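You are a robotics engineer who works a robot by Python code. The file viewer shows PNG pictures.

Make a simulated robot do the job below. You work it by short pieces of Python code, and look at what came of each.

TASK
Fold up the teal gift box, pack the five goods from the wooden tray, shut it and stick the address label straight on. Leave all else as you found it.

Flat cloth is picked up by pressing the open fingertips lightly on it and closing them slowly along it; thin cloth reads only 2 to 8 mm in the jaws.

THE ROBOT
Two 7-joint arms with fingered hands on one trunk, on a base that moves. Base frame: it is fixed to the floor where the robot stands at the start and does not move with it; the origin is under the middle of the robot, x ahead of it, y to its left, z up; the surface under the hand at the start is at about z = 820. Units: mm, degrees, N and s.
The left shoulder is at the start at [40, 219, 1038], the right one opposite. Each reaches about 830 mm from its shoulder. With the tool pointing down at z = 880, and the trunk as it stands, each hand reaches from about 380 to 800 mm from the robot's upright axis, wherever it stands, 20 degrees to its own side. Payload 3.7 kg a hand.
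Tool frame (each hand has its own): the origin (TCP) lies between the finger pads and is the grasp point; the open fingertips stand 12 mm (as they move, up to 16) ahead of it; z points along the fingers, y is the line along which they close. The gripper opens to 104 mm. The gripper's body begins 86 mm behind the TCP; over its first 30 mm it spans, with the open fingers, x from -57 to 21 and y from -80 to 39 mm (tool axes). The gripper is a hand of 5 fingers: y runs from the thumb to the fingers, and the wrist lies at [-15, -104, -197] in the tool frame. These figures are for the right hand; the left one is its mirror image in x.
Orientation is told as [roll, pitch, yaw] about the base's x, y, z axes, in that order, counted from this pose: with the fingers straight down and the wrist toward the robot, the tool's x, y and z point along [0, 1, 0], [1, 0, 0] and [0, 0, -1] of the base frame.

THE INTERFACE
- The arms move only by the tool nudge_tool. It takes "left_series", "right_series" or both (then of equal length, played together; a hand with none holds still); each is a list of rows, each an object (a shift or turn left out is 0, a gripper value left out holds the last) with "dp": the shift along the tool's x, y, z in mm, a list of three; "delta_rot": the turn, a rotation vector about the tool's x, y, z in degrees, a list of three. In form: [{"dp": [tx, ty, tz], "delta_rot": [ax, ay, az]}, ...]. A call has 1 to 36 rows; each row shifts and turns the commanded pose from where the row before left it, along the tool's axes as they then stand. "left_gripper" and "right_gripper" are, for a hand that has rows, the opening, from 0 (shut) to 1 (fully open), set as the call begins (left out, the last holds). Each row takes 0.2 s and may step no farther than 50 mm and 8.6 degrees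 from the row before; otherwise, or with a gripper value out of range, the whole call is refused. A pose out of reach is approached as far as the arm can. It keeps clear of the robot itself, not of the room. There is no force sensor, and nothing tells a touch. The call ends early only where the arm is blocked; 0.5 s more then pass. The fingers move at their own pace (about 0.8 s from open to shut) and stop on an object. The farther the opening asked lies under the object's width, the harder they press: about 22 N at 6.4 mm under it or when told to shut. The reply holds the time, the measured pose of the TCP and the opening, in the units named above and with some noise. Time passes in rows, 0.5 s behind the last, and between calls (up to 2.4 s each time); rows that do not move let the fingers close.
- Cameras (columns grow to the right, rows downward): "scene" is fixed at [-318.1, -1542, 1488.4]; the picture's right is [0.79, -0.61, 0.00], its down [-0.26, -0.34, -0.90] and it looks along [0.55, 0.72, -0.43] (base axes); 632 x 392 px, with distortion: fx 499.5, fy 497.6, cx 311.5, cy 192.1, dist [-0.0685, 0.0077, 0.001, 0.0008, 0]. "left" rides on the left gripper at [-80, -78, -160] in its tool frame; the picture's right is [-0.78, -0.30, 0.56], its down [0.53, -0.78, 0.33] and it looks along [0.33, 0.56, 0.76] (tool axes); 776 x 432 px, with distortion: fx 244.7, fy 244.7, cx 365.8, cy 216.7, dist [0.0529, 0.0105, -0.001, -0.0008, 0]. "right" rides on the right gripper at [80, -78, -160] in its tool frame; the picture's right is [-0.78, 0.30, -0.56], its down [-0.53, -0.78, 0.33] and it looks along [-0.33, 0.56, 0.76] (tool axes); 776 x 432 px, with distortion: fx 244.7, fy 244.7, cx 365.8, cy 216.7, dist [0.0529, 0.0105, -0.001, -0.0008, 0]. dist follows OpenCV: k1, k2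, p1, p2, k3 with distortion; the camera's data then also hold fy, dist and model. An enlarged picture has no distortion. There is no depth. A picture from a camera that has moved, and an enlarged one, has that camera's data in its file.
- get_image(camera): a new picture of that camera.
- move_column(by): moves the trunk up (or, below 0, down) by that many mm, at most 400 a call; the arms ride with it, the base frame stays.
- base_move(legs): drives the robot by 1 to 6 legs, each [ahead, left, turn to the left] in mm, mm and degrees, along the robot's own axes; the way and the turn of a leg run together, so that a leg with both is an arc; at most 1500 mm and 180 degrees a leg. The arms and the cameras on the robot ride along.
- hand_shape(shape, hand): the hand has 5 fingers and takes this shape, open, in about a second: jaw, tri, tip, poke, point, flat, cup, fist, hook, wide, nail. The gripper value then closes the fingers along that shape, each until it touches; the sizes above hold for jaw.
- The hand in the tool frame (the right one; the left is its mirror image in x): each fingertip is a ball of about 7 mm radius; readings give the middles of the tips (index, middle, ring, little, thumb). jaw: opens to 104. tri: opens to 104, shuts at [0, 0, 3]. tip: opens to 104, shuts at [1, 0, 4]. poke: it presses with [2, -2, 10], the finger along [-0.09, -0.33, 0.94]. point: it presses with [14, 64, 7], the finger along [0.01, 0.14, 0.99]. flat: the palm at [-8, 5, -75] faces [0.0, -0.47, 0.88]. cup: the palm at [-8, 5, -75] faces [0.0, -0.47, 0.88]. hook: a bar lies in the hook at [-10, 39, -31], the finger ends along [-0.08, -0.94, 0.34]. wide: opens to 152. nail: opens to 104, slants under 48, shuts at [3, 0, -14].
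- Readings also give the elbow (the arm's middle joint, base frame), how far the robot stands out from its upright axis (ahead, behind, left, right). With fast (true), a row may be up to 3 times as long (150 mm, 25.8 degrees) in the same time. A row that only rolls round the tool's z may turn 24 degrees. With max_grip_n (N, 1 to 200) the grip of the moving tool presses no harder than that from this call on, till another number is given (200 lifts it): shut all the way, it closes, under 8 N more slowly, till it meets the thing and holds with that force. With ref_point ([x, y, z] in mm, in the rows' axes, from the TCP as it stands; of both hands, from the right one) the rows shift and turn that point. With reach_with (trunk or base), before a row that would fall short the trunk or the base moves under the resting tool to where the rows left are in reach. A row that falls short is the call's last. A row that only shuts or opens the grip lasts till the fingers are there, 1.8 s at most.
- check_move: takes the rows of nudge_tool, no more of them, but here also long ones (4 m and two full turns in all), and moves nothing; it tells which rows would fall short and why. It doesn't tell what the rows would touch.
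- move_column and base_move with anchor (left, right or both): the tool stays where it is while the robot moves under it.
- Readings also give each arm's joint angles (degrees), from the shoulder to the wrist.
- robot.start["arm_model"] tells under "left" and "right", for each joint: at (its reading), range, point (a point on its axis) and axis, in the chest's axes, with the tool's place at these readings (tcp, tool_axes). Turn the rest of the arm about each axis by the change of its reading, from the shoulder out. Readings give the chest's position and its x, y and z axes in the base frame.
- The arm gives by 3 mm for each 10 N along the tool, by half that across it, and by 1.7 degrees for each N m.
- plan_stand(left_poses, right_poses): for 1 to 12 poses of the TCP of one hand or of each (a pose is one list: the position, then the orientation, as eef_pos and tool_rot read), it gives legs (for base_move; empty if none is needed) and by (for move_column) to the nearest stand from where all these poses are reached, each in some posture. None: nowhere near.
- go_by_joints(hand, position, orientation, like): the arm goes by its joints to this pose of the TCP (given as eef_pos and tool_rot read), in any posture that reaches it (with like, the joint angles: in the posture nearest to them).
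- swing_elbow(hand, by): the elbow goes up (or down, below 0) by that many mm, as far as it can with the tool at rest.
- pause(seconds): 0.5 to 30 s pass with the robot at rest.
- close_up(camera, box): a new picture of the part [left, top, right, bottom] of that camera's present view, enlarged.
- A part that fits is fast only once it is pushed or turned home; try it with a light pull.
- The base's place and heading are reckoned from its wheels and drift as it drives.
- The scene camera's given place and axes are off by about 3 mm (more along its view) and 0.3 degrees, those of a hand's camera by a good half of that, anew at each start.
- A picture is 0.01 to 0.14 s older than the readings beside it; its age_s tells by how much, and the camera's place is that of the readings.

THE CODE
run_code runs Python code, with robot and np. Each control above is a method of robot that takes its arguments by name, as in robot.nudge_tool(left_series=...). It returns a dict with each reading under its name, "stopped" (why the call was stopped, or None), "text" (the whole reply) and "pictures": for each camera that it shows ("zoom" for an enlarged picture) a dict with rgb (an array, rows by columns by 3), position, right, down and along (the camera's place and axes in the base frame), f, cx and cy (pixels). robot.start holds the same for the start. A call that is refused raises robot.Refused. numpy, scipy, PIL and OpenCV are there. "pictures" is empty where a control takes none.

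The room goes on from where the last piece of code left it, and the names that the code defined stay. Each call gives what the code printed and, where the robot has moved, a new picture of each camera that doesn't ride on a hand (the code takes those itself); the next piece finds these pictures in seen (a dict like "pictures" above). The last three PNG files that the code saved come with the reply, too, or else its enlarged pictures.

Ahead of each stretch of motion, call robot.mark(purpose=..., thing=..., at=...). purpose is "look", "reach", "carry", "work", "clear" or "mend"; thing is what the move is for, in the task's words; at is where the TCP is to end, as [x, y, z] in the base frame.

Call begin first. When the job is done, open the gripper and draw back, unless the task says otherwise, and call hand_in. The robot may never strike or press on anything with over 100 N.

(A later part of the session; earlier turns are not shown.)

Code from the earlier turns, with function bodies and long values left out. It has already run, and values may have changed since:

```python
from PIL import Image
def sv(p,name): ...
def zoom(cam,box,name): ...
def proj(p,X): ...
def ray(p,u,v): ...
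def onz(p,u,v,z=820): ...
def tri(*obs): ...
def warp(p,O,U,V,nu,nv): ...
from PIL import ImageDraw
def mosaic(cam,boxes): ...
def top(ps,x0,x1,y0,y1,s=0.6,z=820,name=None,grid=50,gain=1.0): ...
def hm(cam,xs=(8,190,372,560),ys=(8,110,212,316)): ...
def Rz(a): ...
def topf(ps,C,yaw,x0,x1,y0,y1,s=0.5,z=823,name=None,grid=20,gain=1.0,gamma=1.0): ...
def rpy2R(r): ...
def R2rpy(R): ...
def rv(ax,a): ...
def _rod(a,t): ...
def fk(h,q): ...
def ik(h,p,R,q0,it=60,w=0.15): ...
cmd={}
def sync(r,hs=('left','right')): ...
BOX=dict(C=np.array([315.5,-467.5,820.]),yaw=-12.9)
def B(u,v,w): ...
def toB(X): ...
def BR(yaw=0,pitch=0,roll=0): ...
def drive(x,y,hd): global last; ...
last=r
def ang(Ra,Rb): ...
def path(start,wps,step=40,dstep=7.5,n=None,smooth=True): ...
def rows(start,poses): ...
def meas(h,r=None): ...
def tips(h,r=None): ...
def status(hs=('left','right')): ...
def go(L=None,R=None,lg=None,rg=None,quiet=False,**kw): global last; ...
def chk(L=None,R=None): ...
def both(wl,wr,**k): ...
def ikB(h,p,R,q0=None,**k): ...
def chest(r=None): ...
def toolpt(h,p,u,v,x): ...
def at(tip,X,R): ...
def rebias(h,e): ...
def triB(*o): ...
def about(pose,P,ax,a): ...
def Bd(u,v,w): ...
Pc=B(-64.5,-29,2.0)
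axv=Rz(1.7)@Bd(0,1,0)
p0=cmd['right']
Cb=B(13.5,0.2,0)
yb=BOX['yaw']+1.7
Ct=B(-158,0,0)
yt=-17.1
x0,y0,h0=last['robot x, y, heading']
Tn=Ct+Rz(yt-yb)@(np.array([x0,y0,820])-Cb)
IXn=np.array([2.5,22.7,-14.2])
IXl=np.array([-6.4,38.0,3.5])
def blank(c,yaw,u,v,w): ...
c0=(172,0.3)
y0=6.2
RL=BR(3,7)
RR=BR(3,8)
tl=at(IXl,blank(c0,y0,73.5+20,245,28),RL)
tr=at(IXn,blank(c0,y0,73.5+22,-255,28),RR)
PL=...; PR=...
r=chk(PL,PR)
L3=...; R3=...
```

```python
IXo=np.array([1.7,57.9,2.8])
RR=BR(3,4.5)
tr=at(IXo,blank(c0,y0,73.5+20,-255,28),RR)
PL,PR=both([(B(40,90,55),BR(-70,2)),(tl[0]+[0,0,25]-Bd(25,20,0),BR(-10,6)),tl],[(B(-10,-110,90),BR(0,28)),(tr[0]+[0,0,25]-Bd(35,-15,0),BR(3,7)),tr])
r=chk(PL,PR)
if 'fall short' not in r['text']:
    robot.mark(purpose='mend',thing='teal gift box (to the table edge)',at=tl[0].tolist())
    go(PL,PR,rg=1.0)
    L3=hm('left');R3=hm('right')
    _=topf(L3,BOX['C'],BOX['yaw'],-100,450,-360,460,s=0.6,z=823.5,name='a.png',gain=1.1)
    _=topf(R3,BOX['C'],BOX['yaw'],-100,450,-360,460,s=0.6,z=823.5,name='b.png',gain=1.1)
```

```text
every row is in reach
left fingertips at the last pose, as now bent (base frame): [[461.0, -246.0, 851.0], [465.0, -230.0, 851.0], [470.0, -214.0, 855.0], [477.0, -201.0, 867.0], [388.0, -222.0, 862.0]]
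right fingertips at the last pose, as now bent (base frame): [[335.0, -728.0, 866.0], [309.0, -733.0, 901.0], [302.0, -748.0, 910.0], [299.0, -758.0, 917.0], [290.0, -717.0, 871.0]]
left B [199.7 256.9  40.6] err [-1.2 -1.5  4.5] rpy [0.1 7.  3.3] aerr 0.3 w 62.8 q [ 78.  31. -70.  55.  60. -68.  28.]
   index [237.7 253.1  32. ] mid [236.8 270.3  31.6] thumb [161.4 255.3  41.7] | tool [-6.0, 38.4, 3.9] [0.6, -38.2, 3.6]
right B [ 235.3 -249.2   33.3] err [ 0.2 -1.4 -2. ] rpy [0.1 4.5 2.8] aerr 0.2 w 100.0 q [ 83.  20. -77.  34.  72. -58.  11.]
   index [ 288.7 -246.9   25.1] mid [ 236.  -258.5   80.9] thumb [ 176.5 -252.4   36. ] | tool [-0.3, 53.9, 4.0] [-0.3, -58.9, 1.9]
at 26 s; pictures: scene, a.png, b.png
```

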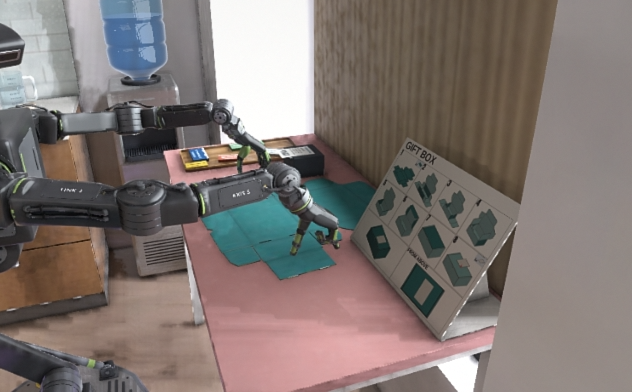

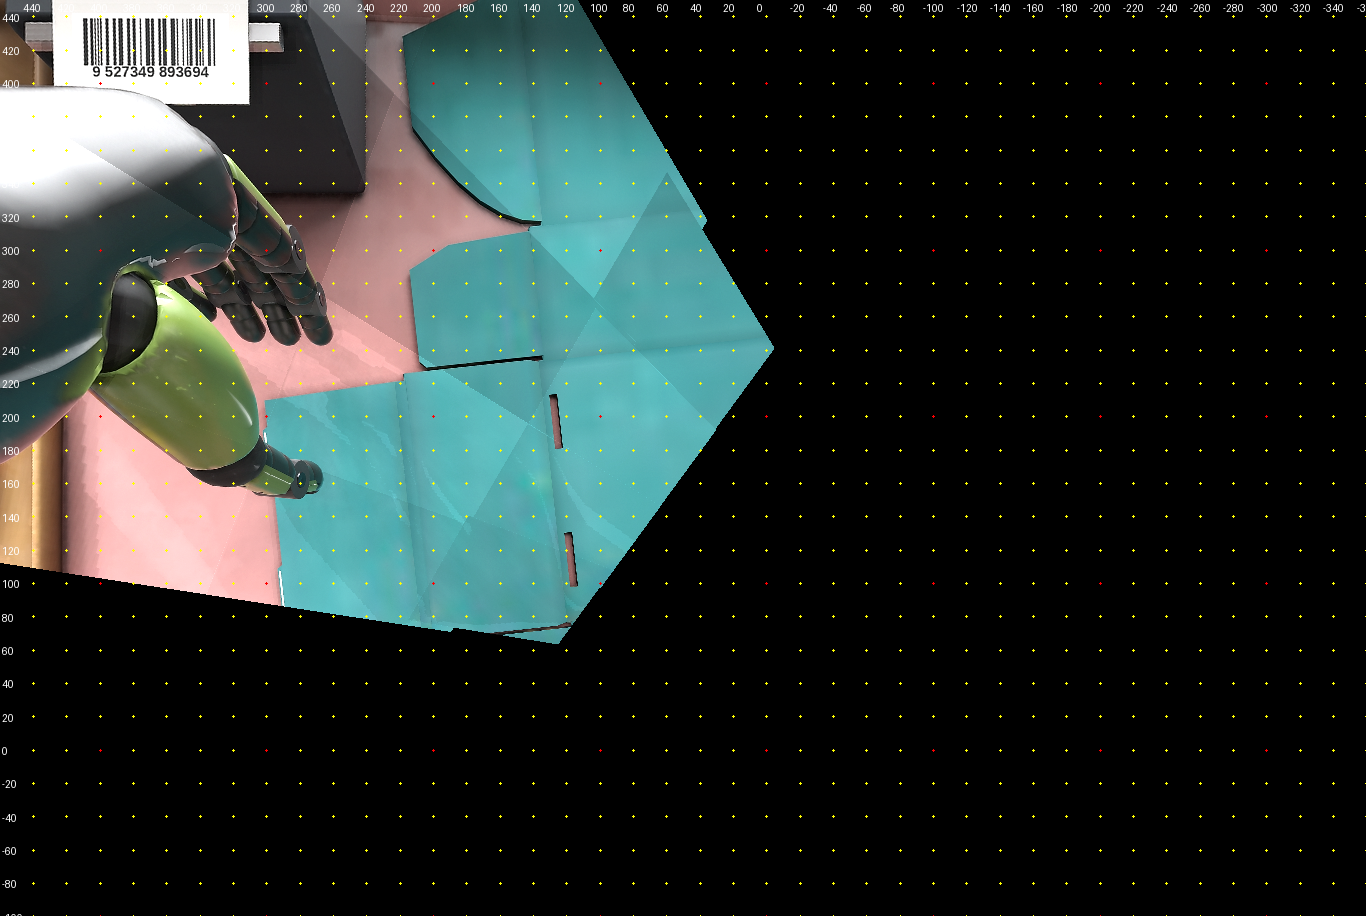

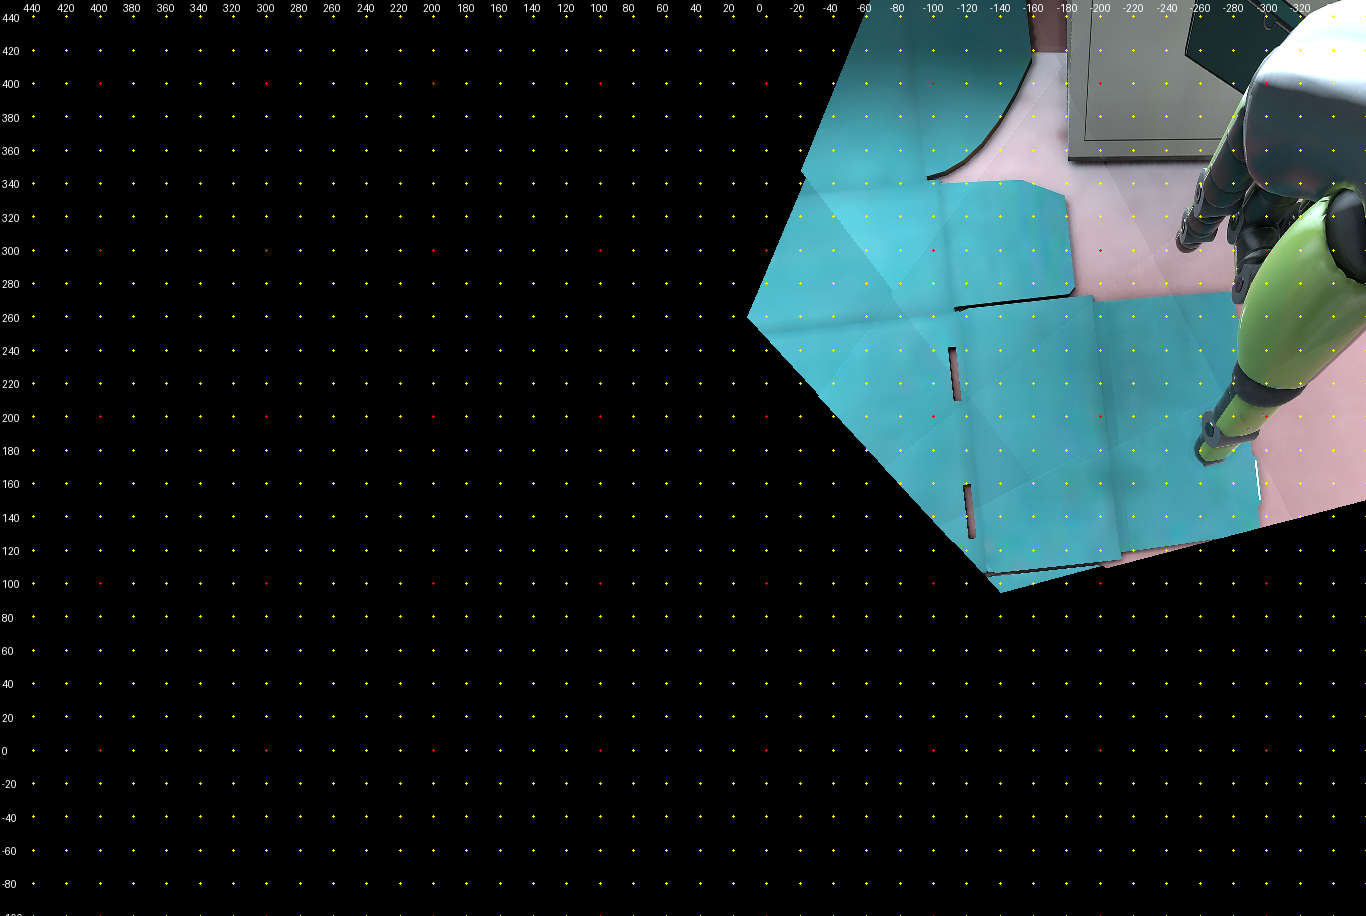

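```python
sync(last)
IXl=np.array(last['left_fingertips'][0]); IXo=np.array([1.0,56.5,3.2])
def drag(tip,R0,R1,a,b,n):
    S=[at(tip,B(a[0]-4,a[1],16),R0),at(tip,B(a[0]-7,a[1],8.0),R0),at(tip,B(a[0]-16,a[1],7.8),R0)]
    S+=path(S[-1],[at(tip,B(b[0]+8,b[1],7.8),R1)],n=n)+[at(tip,B(b[0],b[1],7.8),R1)]
    return S
PL=drag(IXl,BR(3,7),BR(0,7),(238,253),(79.5,246),6)
PR=drag(IXo,BR(3,4.5),BR(0,4.5),(295,-247),(79.5,-255),6)
r=chk(PL,PR)
if 'fall short' not in r['text']:
    robot.mark(purpose='carry',thing='teal gift box (to the table edge)',at=PL[-1][0].tolist())
    go(PL,PR)
    L3=hm('left');R3=hm('right')
    _=topf(L3,BOX['C'],BOX['yaw'],-180,300,-360,360,s=0.5,z=823.5,name='a.png',gain=1.1)
    _=topf(R3,BOX['C'],BOX['yaw'],-180,300,-360,360,s=0.5,z=823.5,name='b.png',gain=1.1)
```

```text
every row is in reach
left fingertips at the last pose, as now bent (base frame): [[308.0, -206.0, 827.0], [314.0, -190.0, 827.0], [319.0, -175.0, 831.0], [327.0, -161.0, 842.0], [237.0, -177.0, 837.0]]
right fingertips at the last pose, as now bent (base frame): [[157.0, -684.0, 828.0], [104.0, -677.0, 883.0], [96.0, -692.0, 892.0], [93.0, -702.0, 899.0], [50.0, -651.0, 839.0]]
left B [ 43.7 252.5  18.5] err [1.9 0.5 2.1] rpy [-0.1  6.8 -0.3] aerr 0.4 w 63.4 q [ 68.  56. -72. 104.  56. -72.  50.]
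   index [ 81.4 246.3  10.1] mid [ 81.6 263.5   9.6] thumb [  5.4 253.3  19.4] | tool [-6.0, 38.4, 3.9] [0.6, -38.2, 3.6]
right B [  23. -255.   16.] err [-0.4  1.   0.6] rpy [0.1 4.3 0. ] aerr 0.2 w 98.9 q [ 77.  58. -84. 109.  55. -67.  56.]
   index [  81.3 -254.9    9.5] mid [  23.1 -264.3   63.6] thumb [ -35.8 -255.3   18.5] | tool [0.1, 58.6, 2.1] [-0.3, -58.9, 1.9]
at 30 s; pictures: scene, a.png, b.png
```

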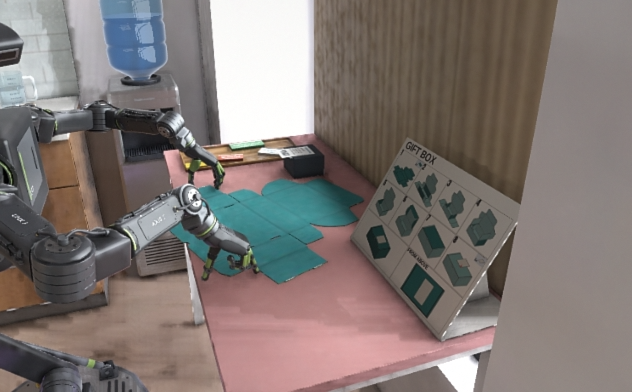

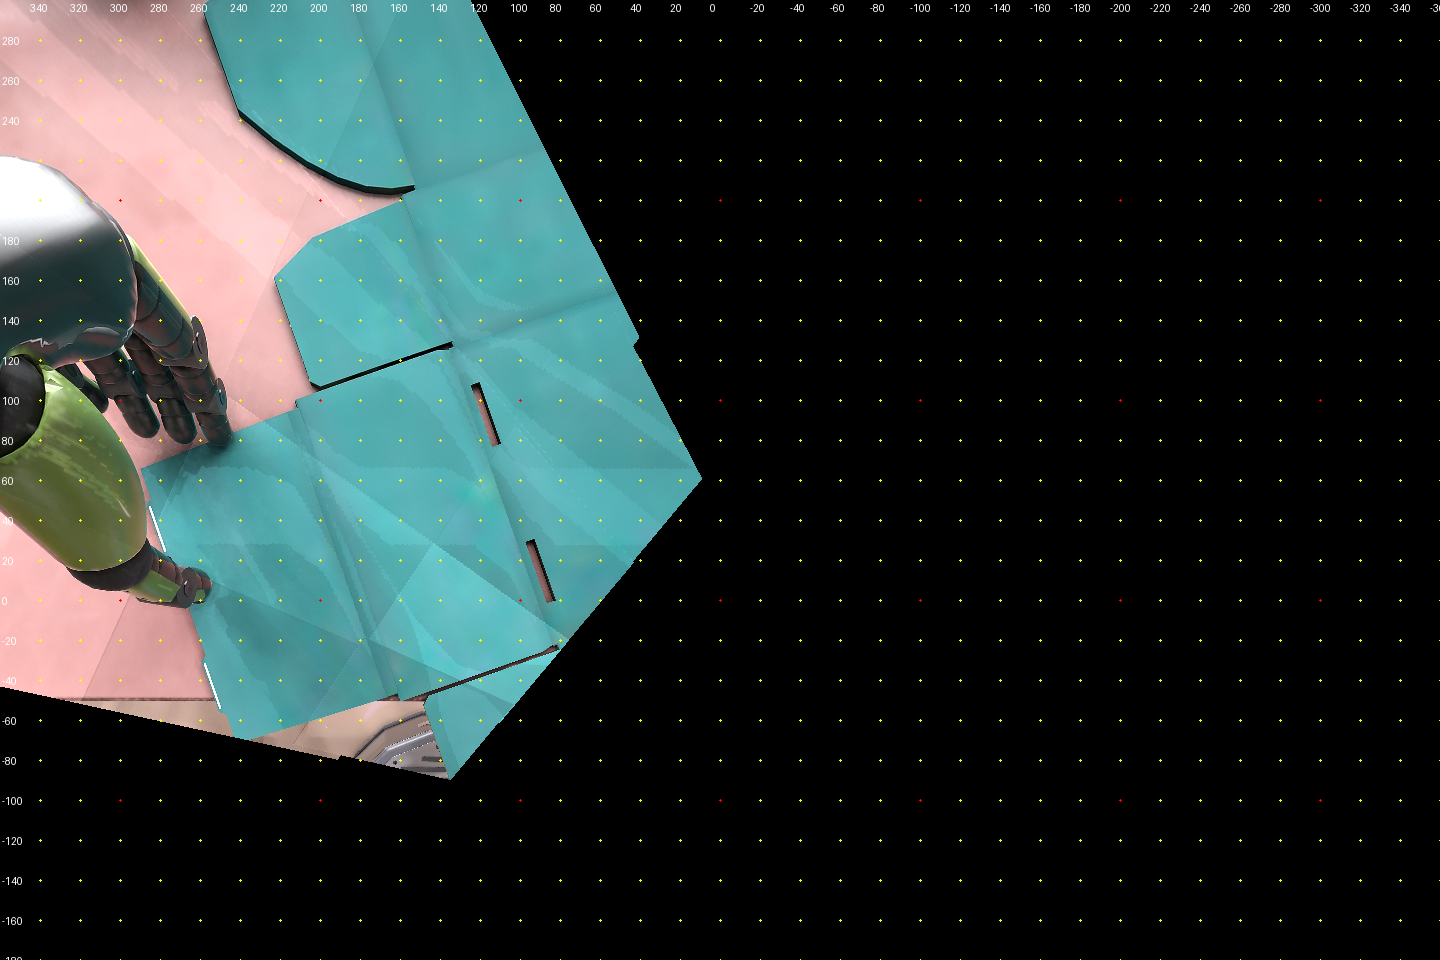

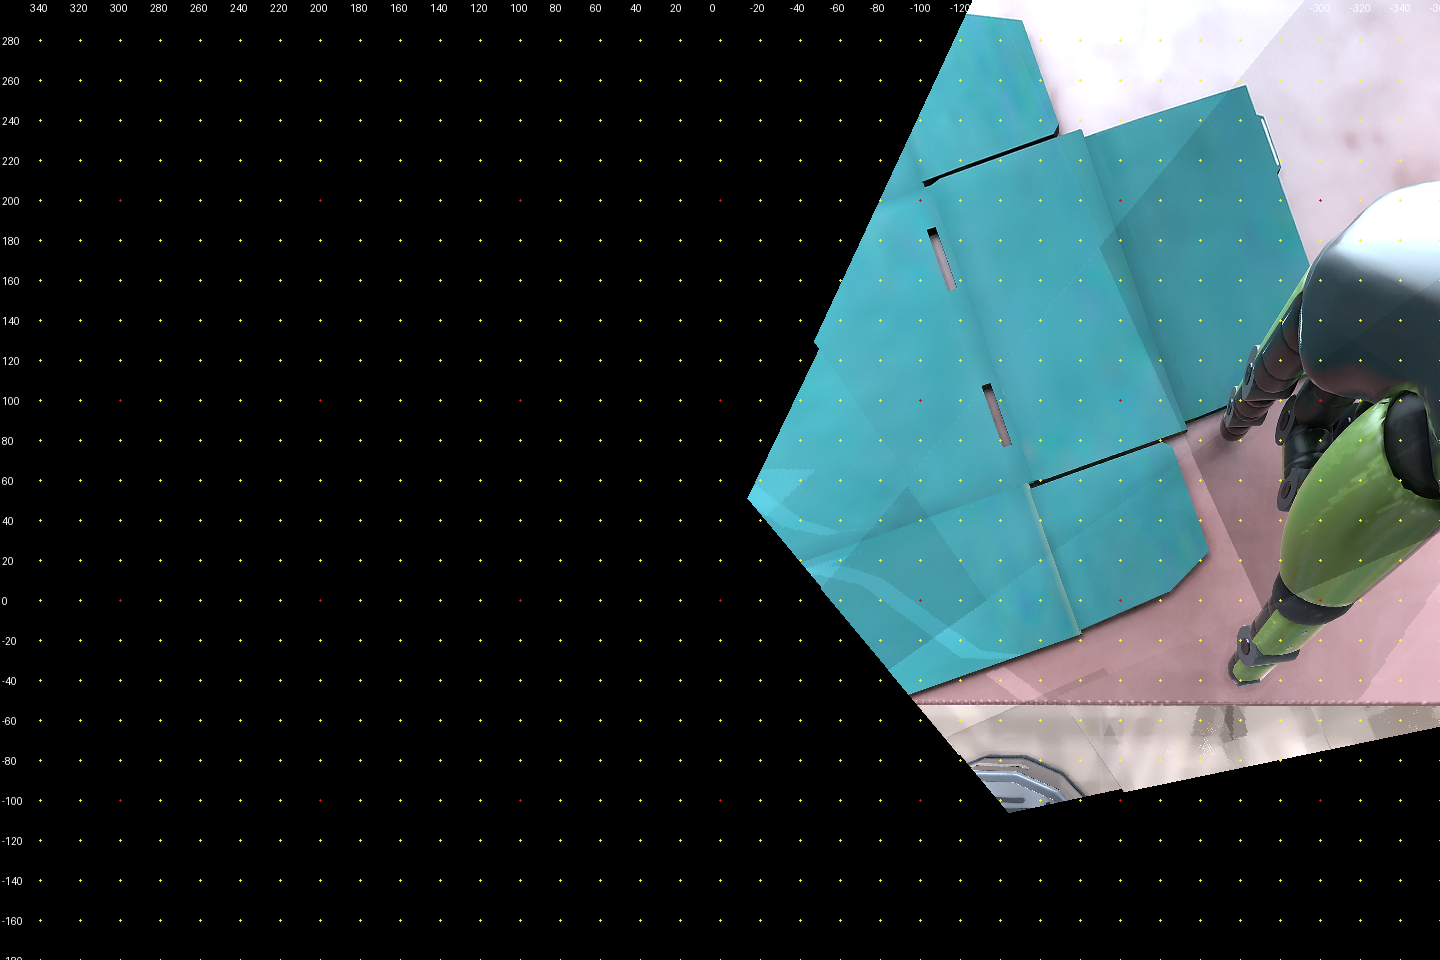

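```python
TBL=dict(C=BOX['C'].copy(),yaw=BOX['yaw'])
BOX['C']=B(92.7,-10.4,0); BOX['yaw']=TBL['yaw']+19.1
def toT(X): return (np.asarray(X,float)-TBL['C'])@Rz(TBL['yaw'])
THl=np.array([0.5,-31,4.0])
def wallpose(th,v=75,r=66,pitch=None,extra=0,tip=None):
    pitch=-45+th*0.5 if pitch is None else pitch
    rel=np.radians(max(0,75-th+pitch)); n=1.5+8/np.cos(rel)+(81-r)*np.tan(rel)+extra
    t=np.radians(th); u=-79-r*np.cos(t)-n*np.sin(t); w=2+r*np.sin(t)-n*np.cos(t)
    return at(THl if tip is None else tip,B(u,v,w),BR(0,pitch))
pre=at(THl,B(-185,75,-20),BR(0,-45))
pl,Rl=cmd['left'];pr,Rr=cmd['right']
WL=[(pl+[0,0,30],Rl),(B(-110,150,70),BR(-7,-25)),(pre[0]+[0,0,35]-Bd(12,0,0),BR(0,-42)),pre]
WR=[(pr+[0,0,30],Rr),(B(-20,-120,70),BR(40,0)),(B(5,-60,30),BR(60))]
PL,PR=both(WL,WR)
r=chk(PL,PR)
r2=chk(PL[::2]+[wallpose(t) for t in range(0,126,10)],None)
q=last['left_joint angles']
for p,R in [pre]+[wallpose(t) for t in (0,60,120)]:
    q,e,pts=ikB('left',p,R,q); print(toT(p),q.round(),round(e,1),toT(B(*pts[3])),toT(B(*pts[5])))
print('thumb in table frame',toT(wallpose(0)[0]+wallpose(0)[1]@THl))
```

```text
every row is in reach
left fingertips at the last pose, as now bent (base frame): [[106.0, -390.0, 848.0], [106.0, -373.0, 849.0], [103.0, -357.0, 852.0], [95.0, -342.0, 862.0], [51.0, -386.0, 795.0]]
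right fingertips at the last pose, as now bent (base frame): [[279.0, -462.0, 849.0], [258.0, -521.0, 898.0], [270.0, -532.0, 906.0], [280.0, -538.0, 913.0], [224.0, -566.0, 849.0]]
left hand would fall short: row 16, 17, 18, 19 (row 16: the arm would meet the robot's body; short by 9.0 mm and 4.0 degrees; another posture of the arm reaches the last pose; with reach_with the robot looks for a place from which the rows are in reach)
left fingertips at the last pose, as now bent (base frame): [[255.0, -386.0, 866.0], [255.0, -369.0, 865.0], [256.0, -352.0, 869.0], [260.0, -337.0, 880.0], [181.0, -382.0, 887.0]]
[-88.5   5.7   4.7] [ -0.  -3. -60. 113. -80. -84.  63.] 0.0 [-431.   187.   -36.8] [-294.9  -49.9   70.4]
[-50.7  18.8   7.4] [  5.  -2. -56. 112. -74. -82.  63.] 0.0 [-401.3  194.7  -35.4] [-257.1  -36.8   73. ]
[-18.   30.1  66.3] [  23.  -15.  -36.  116.  -43. -106.   33.] 0.0 [-307.2  123.3    6.7] [-166.4   -5.4  229.8]
[46.4 52.4 59.7] [  44.  -21.   -6.   89.  -27. -113.   23.] 21.0 [-219.9  101.    82.1] [ -3.4  56.2 275.3]
thumb in table frame [-68.9  13.  -17.4]
at 30 s; pictures: scene
```

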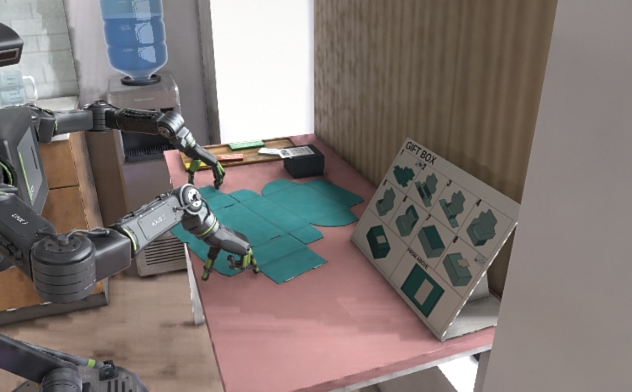

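```python
def wallpose(th,v=78,r=66,pitch=None,extra=0,tip=None,yaw=-20,k=0.42):
    pitch=-45+th*k if pitch is None else pitch
    rel=np.radians(max(0,75-th+pitch)); n=1.5+8/np.cos(rel)+(81-r)*np.tan(rel)+extra
    t=np.radians(th); u=-79-r*np.cos(t)-n*np.sin(t); w=2+r*np.sin(t)-n*np.cos(t)
    return at(THl if tip is None else tip,B(u,v,w),BR(yaw,pitch))
for yw in (-15,-25):
    pre=at(THl,B(-185,85,-20),BR(yw,-45))
    WL=[(pl+[0,0,30],Rl),(B(-110,150,70),BR(yw,-25)),(pre[0]+[0,0,35]-Bd(12,0,0),BR(yw,-42)),pre]
    PL,PR=both(WL,WR)
    r2=chk(PL+[wallpose(t,yaw=yw) for t in range(0,126,10)],None)
```

```text
every row is in reach
left fingertips at the last pose, as now bent (base frame): [[253.0, -400.0, 877.0], [258.0, -384.0, 877.0], [262.0, -368.0, 881.0], [269.0, -354.0, 893.0], [180.0, -377.0, 885.0]]
every row is in reach
left fingertips at the last pose, as now bent (base frame): [[249.0, -411.0, 877.0], [256.0, -396.0, 877.0], [263.0, -381.0, 881.0], [272.0, -369.0, 893.0], [181.0, -375.0, 885.0]]
at 30 s; pictures: scene
```

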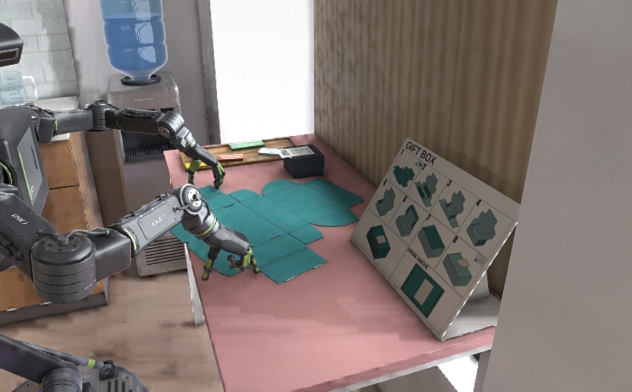

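```python
yw=-15
pre=at(THl,B(-185,85,-20),BR(yw,-45))
WL=[(pl+[0,0,30],Rl),(B(-110,150,70),BR(yw,-25)),(pre[0]+[0,0,35]-Bd(12,0,0),BR(yw,-42)),pre]
PL,PR=both(WL,WR)
robot.mark(purpose='reach',thing='teal gift box: front wall',at=pre[0].tolist())
go(PL,PR,lg=0.45,rg=0.62)
def look(names=('left','right'),sc=None):
    P={}
    for c in names:
        P[c]=robot.get_image(camera=c)['pictures'][c]; sv(P[c],c+'.png')
    if sc: P['scene']=zoom('scene',sc,'z3.png')
    return P
P=look(['left'],sc=[150,170,330,290])
R3=hm('right')
_=topf(R3,BOX['C'],BOX['yaw'],-200,200,-300,300,s=0.5,z=823.5,name='b.png',gain=1.1)
```

```text
left B [-166.2   82.1    4.2] err [ 0.5  2.5 -0.5] rpy [  0.  -45.2 -15.5] aerr 0.5 w 47.6 q [  28.   19.  -85.  124.  -54. -100.   75.]
   index [-144.7   70.    22.8] mid [-141.    86.3   23.3] thumb [-186.1   87.   -20.8] | tool [-5.9, 30.1, 3.9] [-0.5, -32.2, 3.1]
right B [  3.8 -59.7  30.1] err [-1.2  0.3  0.1] rpy [-0.1  0.1 60.2] aerr 0.2 w 65.0 q [ 78.  19. -75.  54. 103. -68. -52.]
   index [ 23.1 -25.9  30.9] mid [ 10.  -67.2  77.6] thumb [-16.5 -93.7  32.1] | tool [0.1, 38.9, -0.9] [0.7, -39.6, -1.9]
at 33 s; pictures: scene, left.png, z3.png, b.png
```

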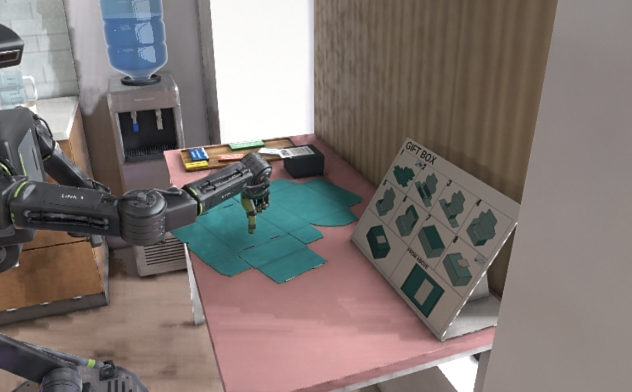

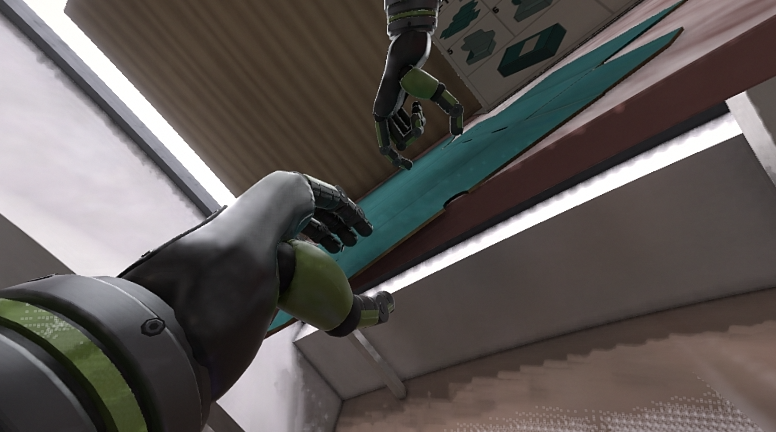

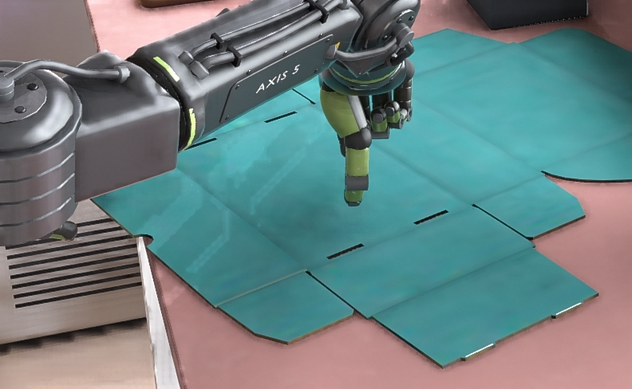

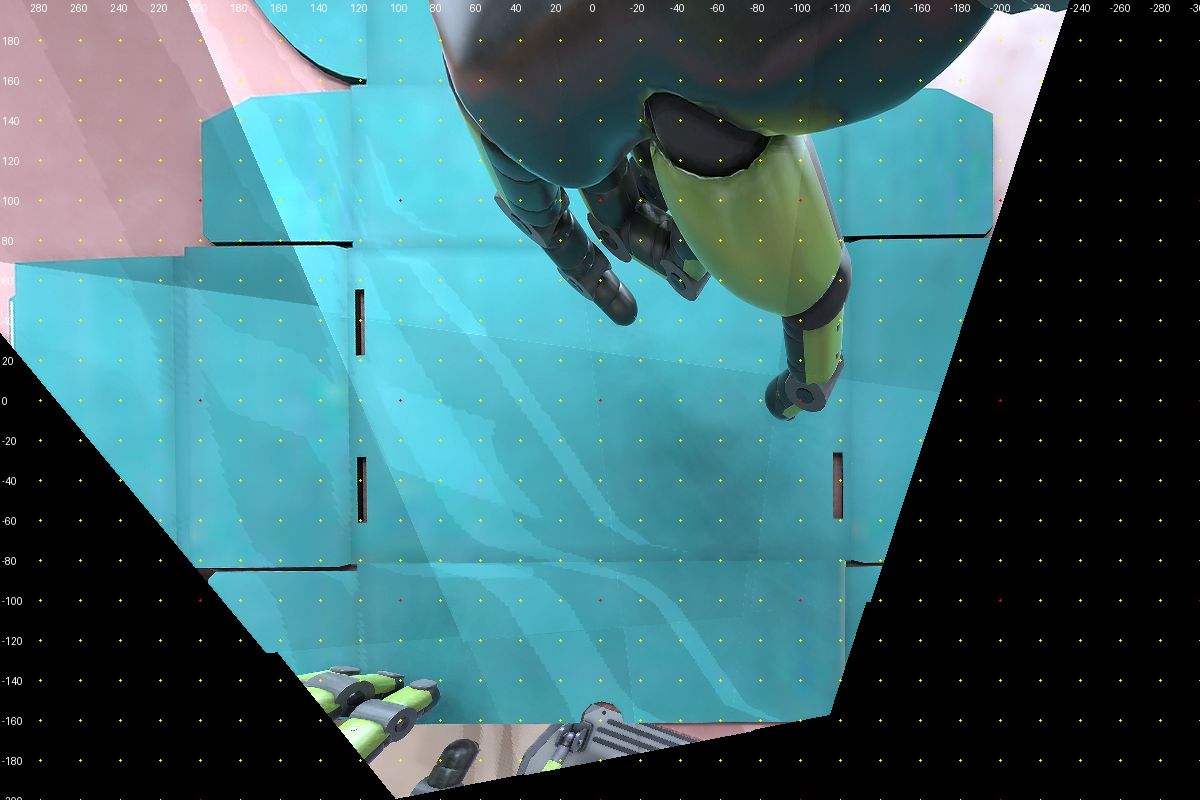

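```python
BOX['C']=B(-1.7,0.4,0); BOX['yaw']+=0.5
sync(last)
robot.mark(purpose='work',thing='teal gift box: front wall',at=wallpose(45,yaw=yw)[0].tolist())
PR=[(B(5,-60,19),BR(60)),(B(5,-60,13),BR(60)),(B(5,-60,9.5),BR(60))]
PL=path(cmd['left'],[wallpose(0,v=82,extra=4,yaw=yw)],n=3)+[wallpose(t,v=82,yaw=yw) for t in (3,10,20,32,45)]
go(PL,PR)
P=look(sc=[150,170,330,290])
```

```text
left B [-108.8   74.6   58.6] err [-0.8 -0.2  0.2] rpy [  0.  -26.  -15.1] aerr 0.1 w 50.8 q [  37.   13.  -61.  127.  -20. -107.   59.]
   index [-82.6  61.4  68.3] mid [-78.8  77.7  69. ] thumb [-137.7   83.6   40.2] | tool [-5.9, 30.1, 3.9] [1.2, -35.2, 3.3]
right B [  7.7 -60.6  17.7] err [ 2.7 -0.6  8.2] rpy [-0.3 -0.3 59.8] aerr 0.5 w 63.7 q [ 77.  18. -74.  52. 102. -67. -54.]
   index [ 28.6 -26.3  20.1] mid [ 13.5 -68.4  65.2] thumb [-12.9 -95.5  20.4] | tool [-0.8, 40.2, -2.2] [0.2, -40.5, -2.9]
at 36 s; pictures: scene, left.png, right.png, z3.png
```

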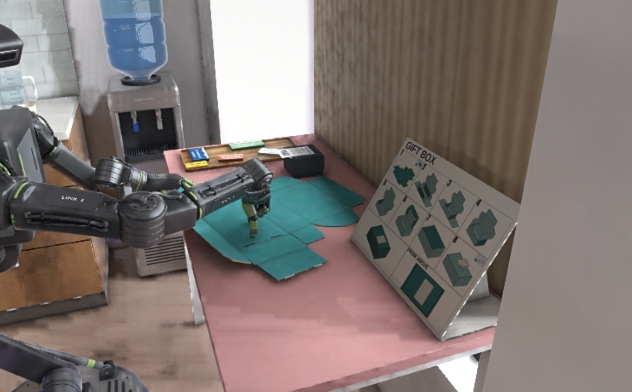

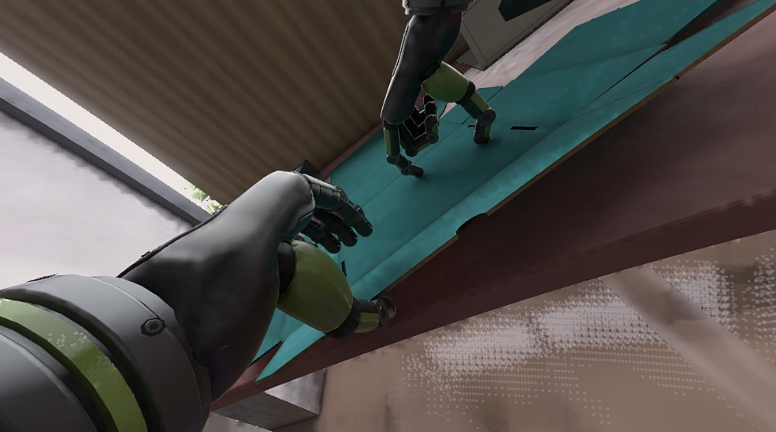

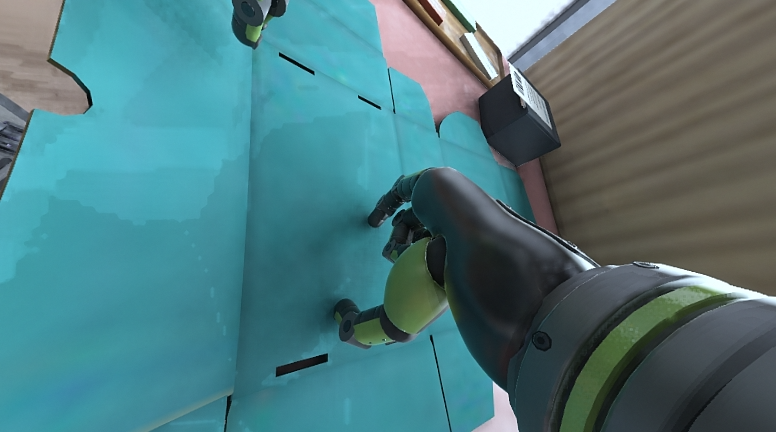

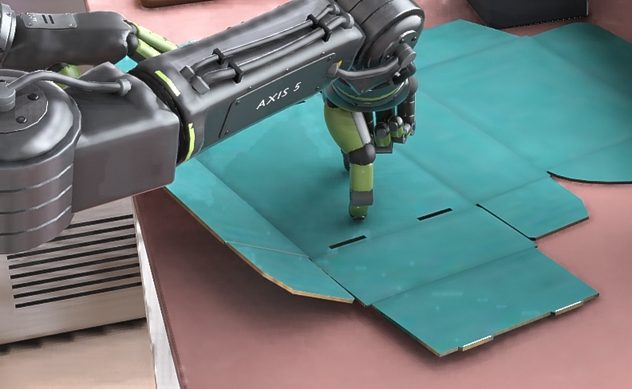

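```python
PL=[wallpose(t,v=82,yaw=yw,r=r_) for t,r_ in ((55,64),(66,62),(78,61),(90,60),(102,60))]
robot.mark(purpose='work',thing='teal gift box: front wall',at=PL[-1][0].tolist())
go(PL,None); status(['right'])
P=look(sc=[150,170,330,290])
```

```text
left B [-49.   71.5  68.5] err [-2.8 -2.1  0.7] rpy [ -0.2  -2.  -15. ] aerr 0.3 w 48.0 q [  50.   11.  -46.  109.   15. -111.   54.]
   index [-21.4  57.9  65.7] mid [-17.3  74.1  66.5] thumb [-80.1  77.9  64.1] | tool [-5.9, 30.1, 3.9] [-1.8, -31.8, 3.3]
right B [  7.  -61.1  11.3] err [ 2.  -1.1  1.8] rpy [-0.1  0.1 60.1] aerr 0.2 w 64.4 q [ 77.  18. -75.  52. 102. -67. -54.]
   index [ 25.8 -27.2  12.5] mid [ 13.2 -68.6  58.8] thumb [-14.6 -96.2  14.2] | tool [0.6, 38.8, -1.3] [1.2, -41.2, -2.8]
at 37 s; pictures: scene, left.png, right.png, z3.png
```

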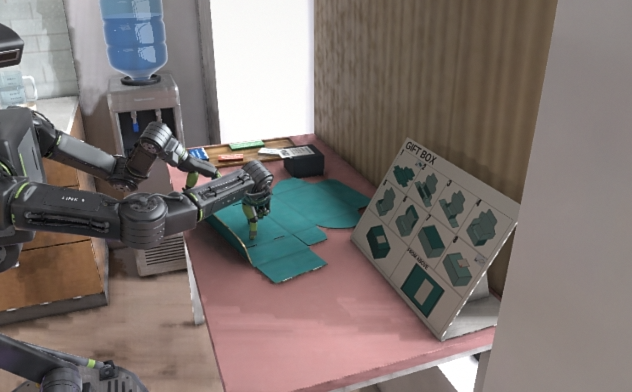

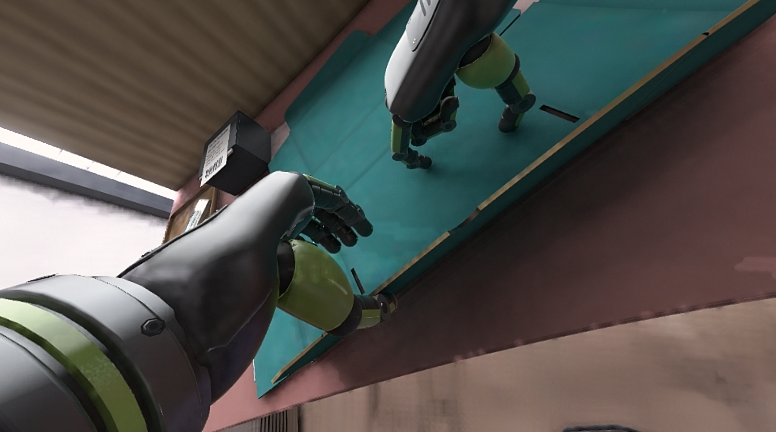

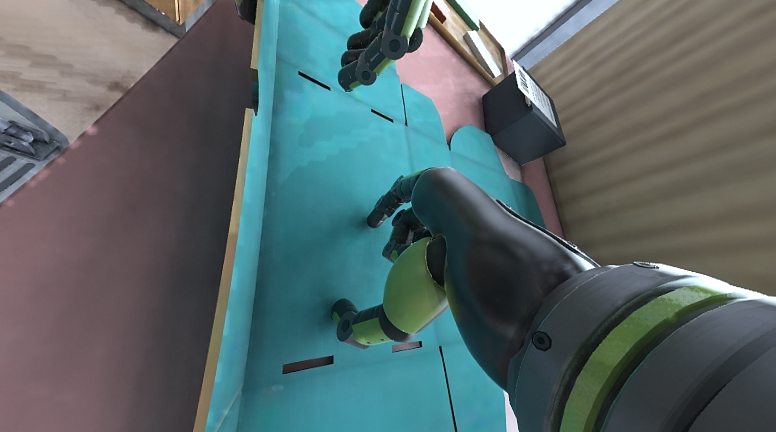

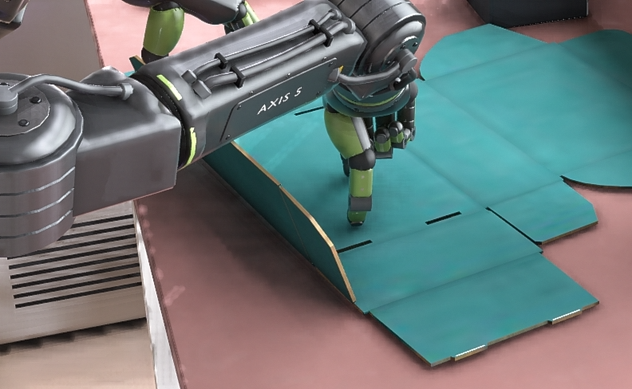

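```python
ST=dict(F=90,Bk=0,Lid=0,T=0,DL=0,DR=0,FL=0,FR=0,BL=0,BR=0,SL=0,SR=0,S1L=0,S1R=0,S2L=0,S2R=0,tilt=0)
def H4(P,ax,a):
    M=np.eye(4);R=rv(ax,a);M[:3,:3]=R;M[:3,3]=np.asarray(P,float)-R@P;return M
def boxmodel(st=None,t=3.0):
    s=dict(ST);s.update(st or {});h=1.5;out={}
    T0=H4([79,0,0],[0,1,0],s['tilt'])
    def add(n,M,pts):
        P=np.array([[p[0],p[1],t,1] for p in pts],float); out[n]=(P@M.T)[:,:3]
    add('base',T0,[(-79,-126),(79,-126),(79,126),(-79,126)])
    TF=T0@H4([-79,0,h],[0,1,0],s['F']); add('F',TF,[(-79,-122.5),(-160,-122.5),(-160,-11),(-149,0),(-160,11),(-160,122.5),(-79,122.5)])
    TB=T0@H4([79,0,h],[0,-1,0],s['Bk']); add('Bk',TB,[(79,-122.5),(160,-122.5),(160,122.5),(79,122.5)])
    TL=TB@H4([160,0,h],[0,-1,0],s['Lid']); add('Lid',TL,[(160,-115),(314,-115),(314,115),(160,115)])
    TT=TL@H4([314,0,h],[0,-1,0],s['T']); add('T',TT,[(314,-112),(369,-112),(383,-106),(389,-92),(389,92),(383,106),(369,112),(314,112)])
    for sg,n in ((1,'L'),(-1,'R')):
        for a in (1,-1): add('slot%s%d'%(n,a),T0,[(a*26,sg*117),(a*58,sg*117),(a*58,sg*122),(a*26,sg*122)])
        add('F'+n,TF@H4([0,sg*122.5,h],[sg,0,0],s['F'+n]),[(-83,sg*122.5),(-83,sg*194),(-87,sg*198),(-142,sg*198),(-154,sg*174),(-157.5,sg*122.5)])
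        add('B'+n,TB@H4([0,sg*122.5,h],[sg,0,0],s['B'+n]),[(83,sg*122.5),(83,sg*194),(87,sg*198),(142,sg*198),(154,sg*174),(157.5,sg*122.5)])
        add('D'+n,TL@H4([0,sg*115,h],[sg,0,0],s['D'+n]),[(162,sg*115),(165,sg*130),(177,sg*150),(198,sg*169),(226,sg*187),(282,sg*187),(307,sg*115)])
        S=T0@H4([0,sg*126,h],[sg,0,0],s['S'+n]); add('S'+n,S,[(-80.5,sg*126),(-80.5,sg*207),(80.5,sg*207),(80.5,sg*126)])
        S1=S@H4([0,sg*207,h],[sg,0,0],s['S1'+n]); add('S1'+n,S1,[(-76,sg*207),(-76,sg*213.5),(76,sg*213.5),(76,sg*207)])
        S2=S1@H4([0,sg*213.5,h],[sg,0,0],s['S2'+n]); add('S2'+n,S2,[(-76,sg*213.5),(-73,sg*293),(73,sg*293),(76,sg*213.5)])
    return out
def Bs(P): return BOX['C']+np.asarray(P,float)@Rz(BOX['yaw']).T
def overlay(p,name,st=None,only=None,scale=1,gain=1.0,extra=None):
    I=Image.fromarray(np.clip(p['rgb']*float(gain),0,255).astype(np.uint8)); I=I.resize((int(I.width*scale),int(I.height*scale)),Image.LANCZOS); D=ImageDraw.Draw(I)
    M=boxmodel(st)
    if extra: M.update(extra)
    for n,P in M.items():
        if only and n not in only: continue
        P=np.vstack([P,P[:1]]); X=np.vstack([np.linspace(P[i],P[i+1],8) for i in range(len(P)-1)]); X=Bs(X)
        d=X-p['position']; z=d@p['along']; ok=z>0.25*np.linalg.norm(d,axis=1)
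        q=(proj(p,X)+0.5)*scale-0.5
        for i in range(len(q)-1):
            if ok[i] and ok[i+1]: D.line([*q[i],*q[i+1]],fill=(255,255,0),width=1)
    I.save(name)
R3=hm('right')
_=topf(R3,BOX['C'],BOX['yaw'],-160,260,-300,340,s=0.5,z=823.5,name='b.png',gain=1.1)
```

```text
at 37 s; pictures: b.png
```

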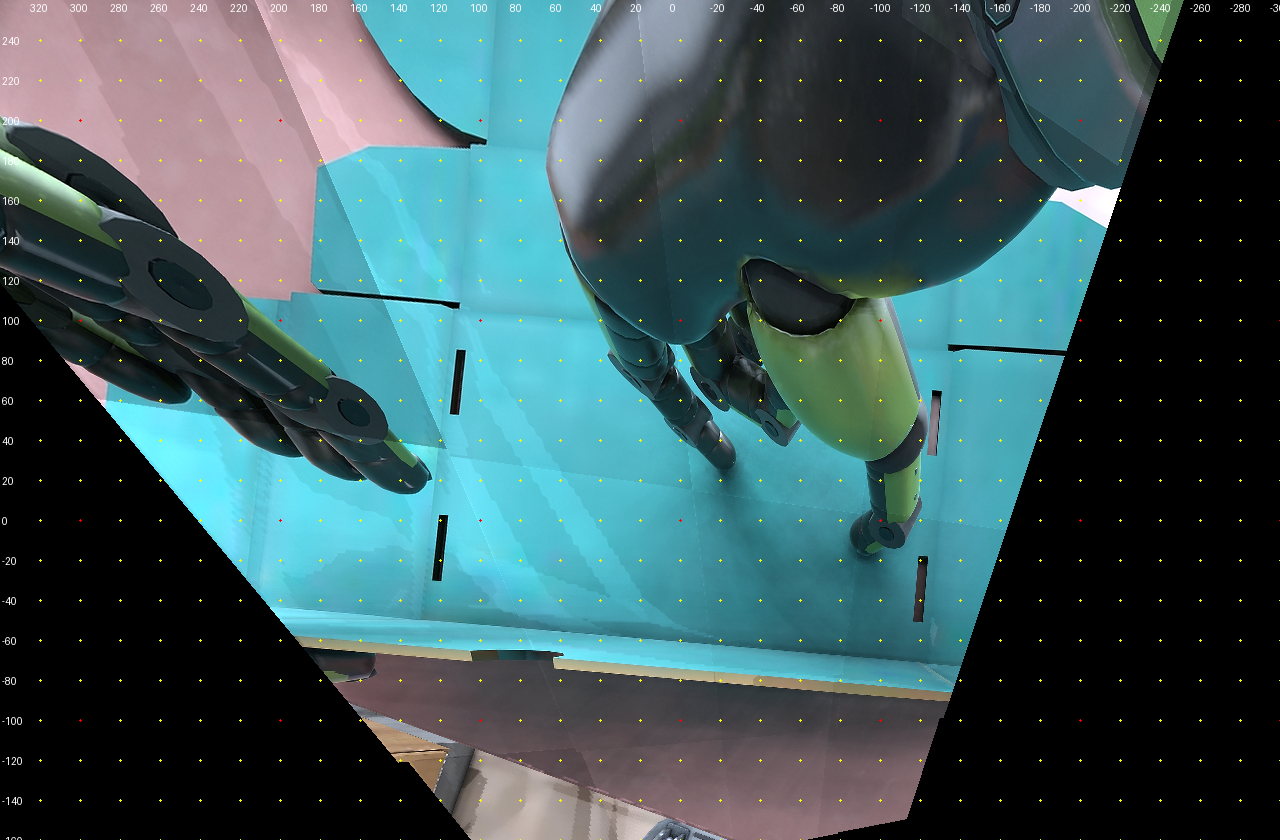

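```python
def moveframe(du,dv,dy): BOX['C']=B(du,dv,0); BOX['yaw']+=dy
moveframe(17.2,-4,-5.0)
print(tips('left')[4],tips('right')[[0,4]])
PR=[(cmd['right'][0]+[0,0,-3.5],cmd['right'][1]),(cmd['right'][0]+[0,0,-7],cmd['right'][1])]
yw=-10
PL=[cmd['left']]*2+[wallpose(t,v=74,yaw=yw,r=64,pitch=pp) for t,pp in ((86,-2),(96,0),(106,2),(115,4))]
robot.mark(purpose='work',thing='teal gift box: front wall',at=PL[-1][0].tolist())
go(PL,PR)
P=look(['right'],sc=[150,170,330,290])
overlay(P['right'],'right.png',dict(F=110),scale=1.5)
```

```text
[-104.    73.1   64.1] [[ 10.6 -22.3  12.5]
 [-23.7 -94.6  14.2]]
left B [-32.7  66.9  66.9] err [-2.8 -1.1  1.1] rpy [-0.5  4.4 -9.9] aerr 0.7 w 46.9 q [  58.   13.  -47.   96.   26. -105.   54.]
   index [-4.4 56.  60.8] mid [-1.7 72.5 61.5] thumb [-63.6  73.9  66.3] | tool [-5.9, 30.1, 3.9] [1.6, -31.5, 3.0]
right B [ -5.4 -56.5  10. ] err [1.9 0.4 7.5] rpy [-0.2  0.2 65.1] aerr 0.3 w 64.6 q [ 77.  18. -75.  52. 102. -67. -55.]
   index [ 10.6 -21.8  11.3] mid [  1.4 -63.3  57.5] thumb [-23.5 -93.7  12.6] | tool [0.1, 38.2, -1.4] [0.7, -41.4, -2.5]
at 39 s; pictures: scene, z3.png, right.png
```

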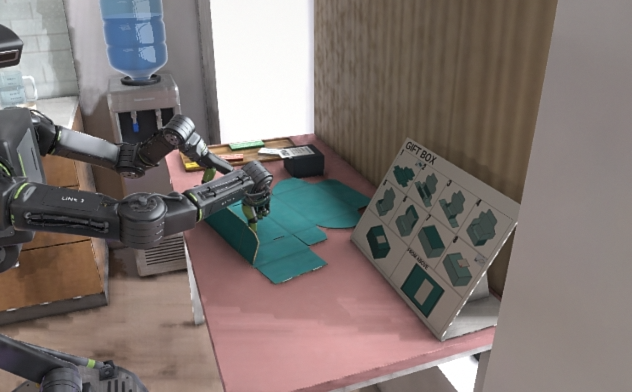

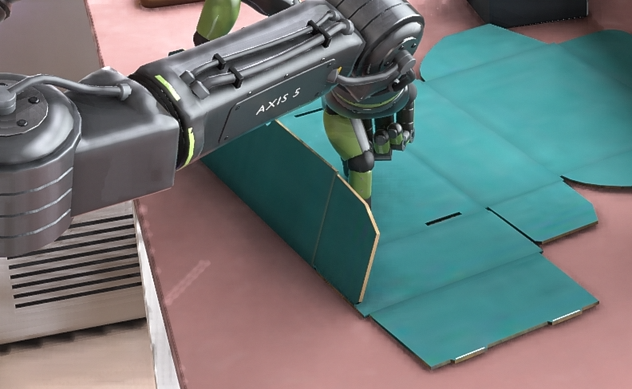

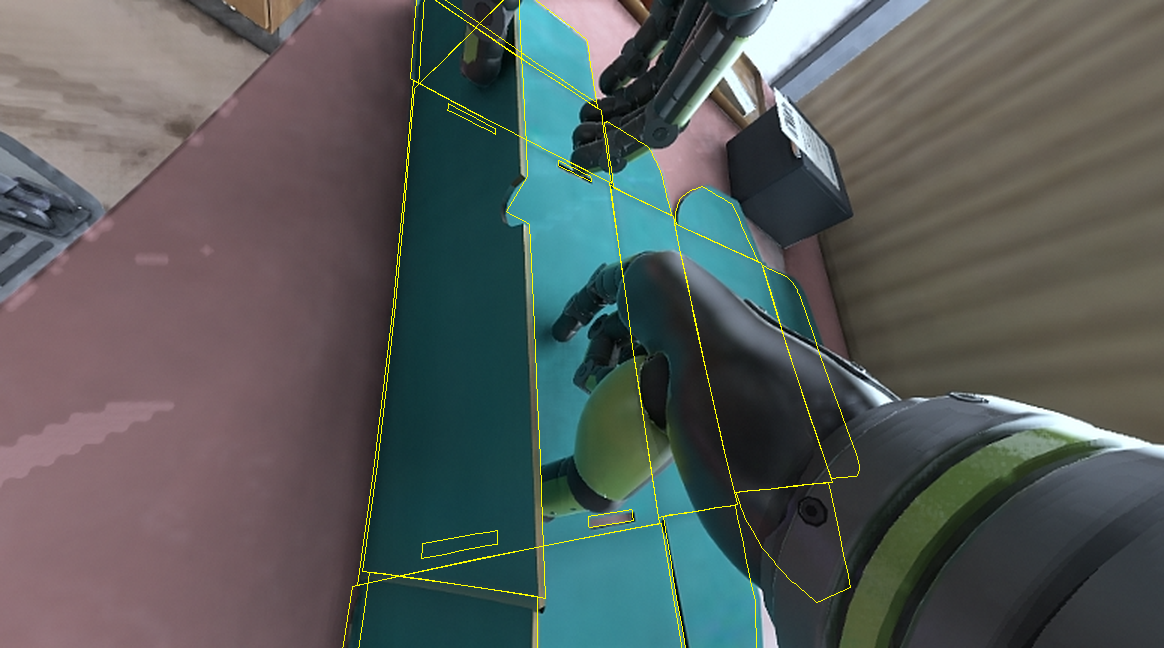

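```python
robot.mark(purpose='clear',thing='teal gift box: front wall',at=B(-80,70,62).tolist())
PL=path(cmd['left'],[(B(-80,70,62),BR(-5,0))],n=3)
go(PL,None,lg=0.7)
P=look(['right'],sc=[150,170,330,290])
overlay(P['right'],'right.png',dict(F=80),scale=1.5)
```

```text
left B [-79.6  67.8  62. ] err [ 0.4 -2.2  0. ] rpy [-0.1  0.1 -4.6] aerr 0.4 w 71.0 q [  54.   13.  -52.  107.   19. -113.   64.]
   index [-37.3  58.1  58.5] mid [-34.5  75.1  58.1] thumb [-123.3   71.    59.3] | tool [-6.3, 42.9, 3.4] [-0.3, -43.8, 2.8]
at 41 s; pictures: scene, z3.png, right.png
```

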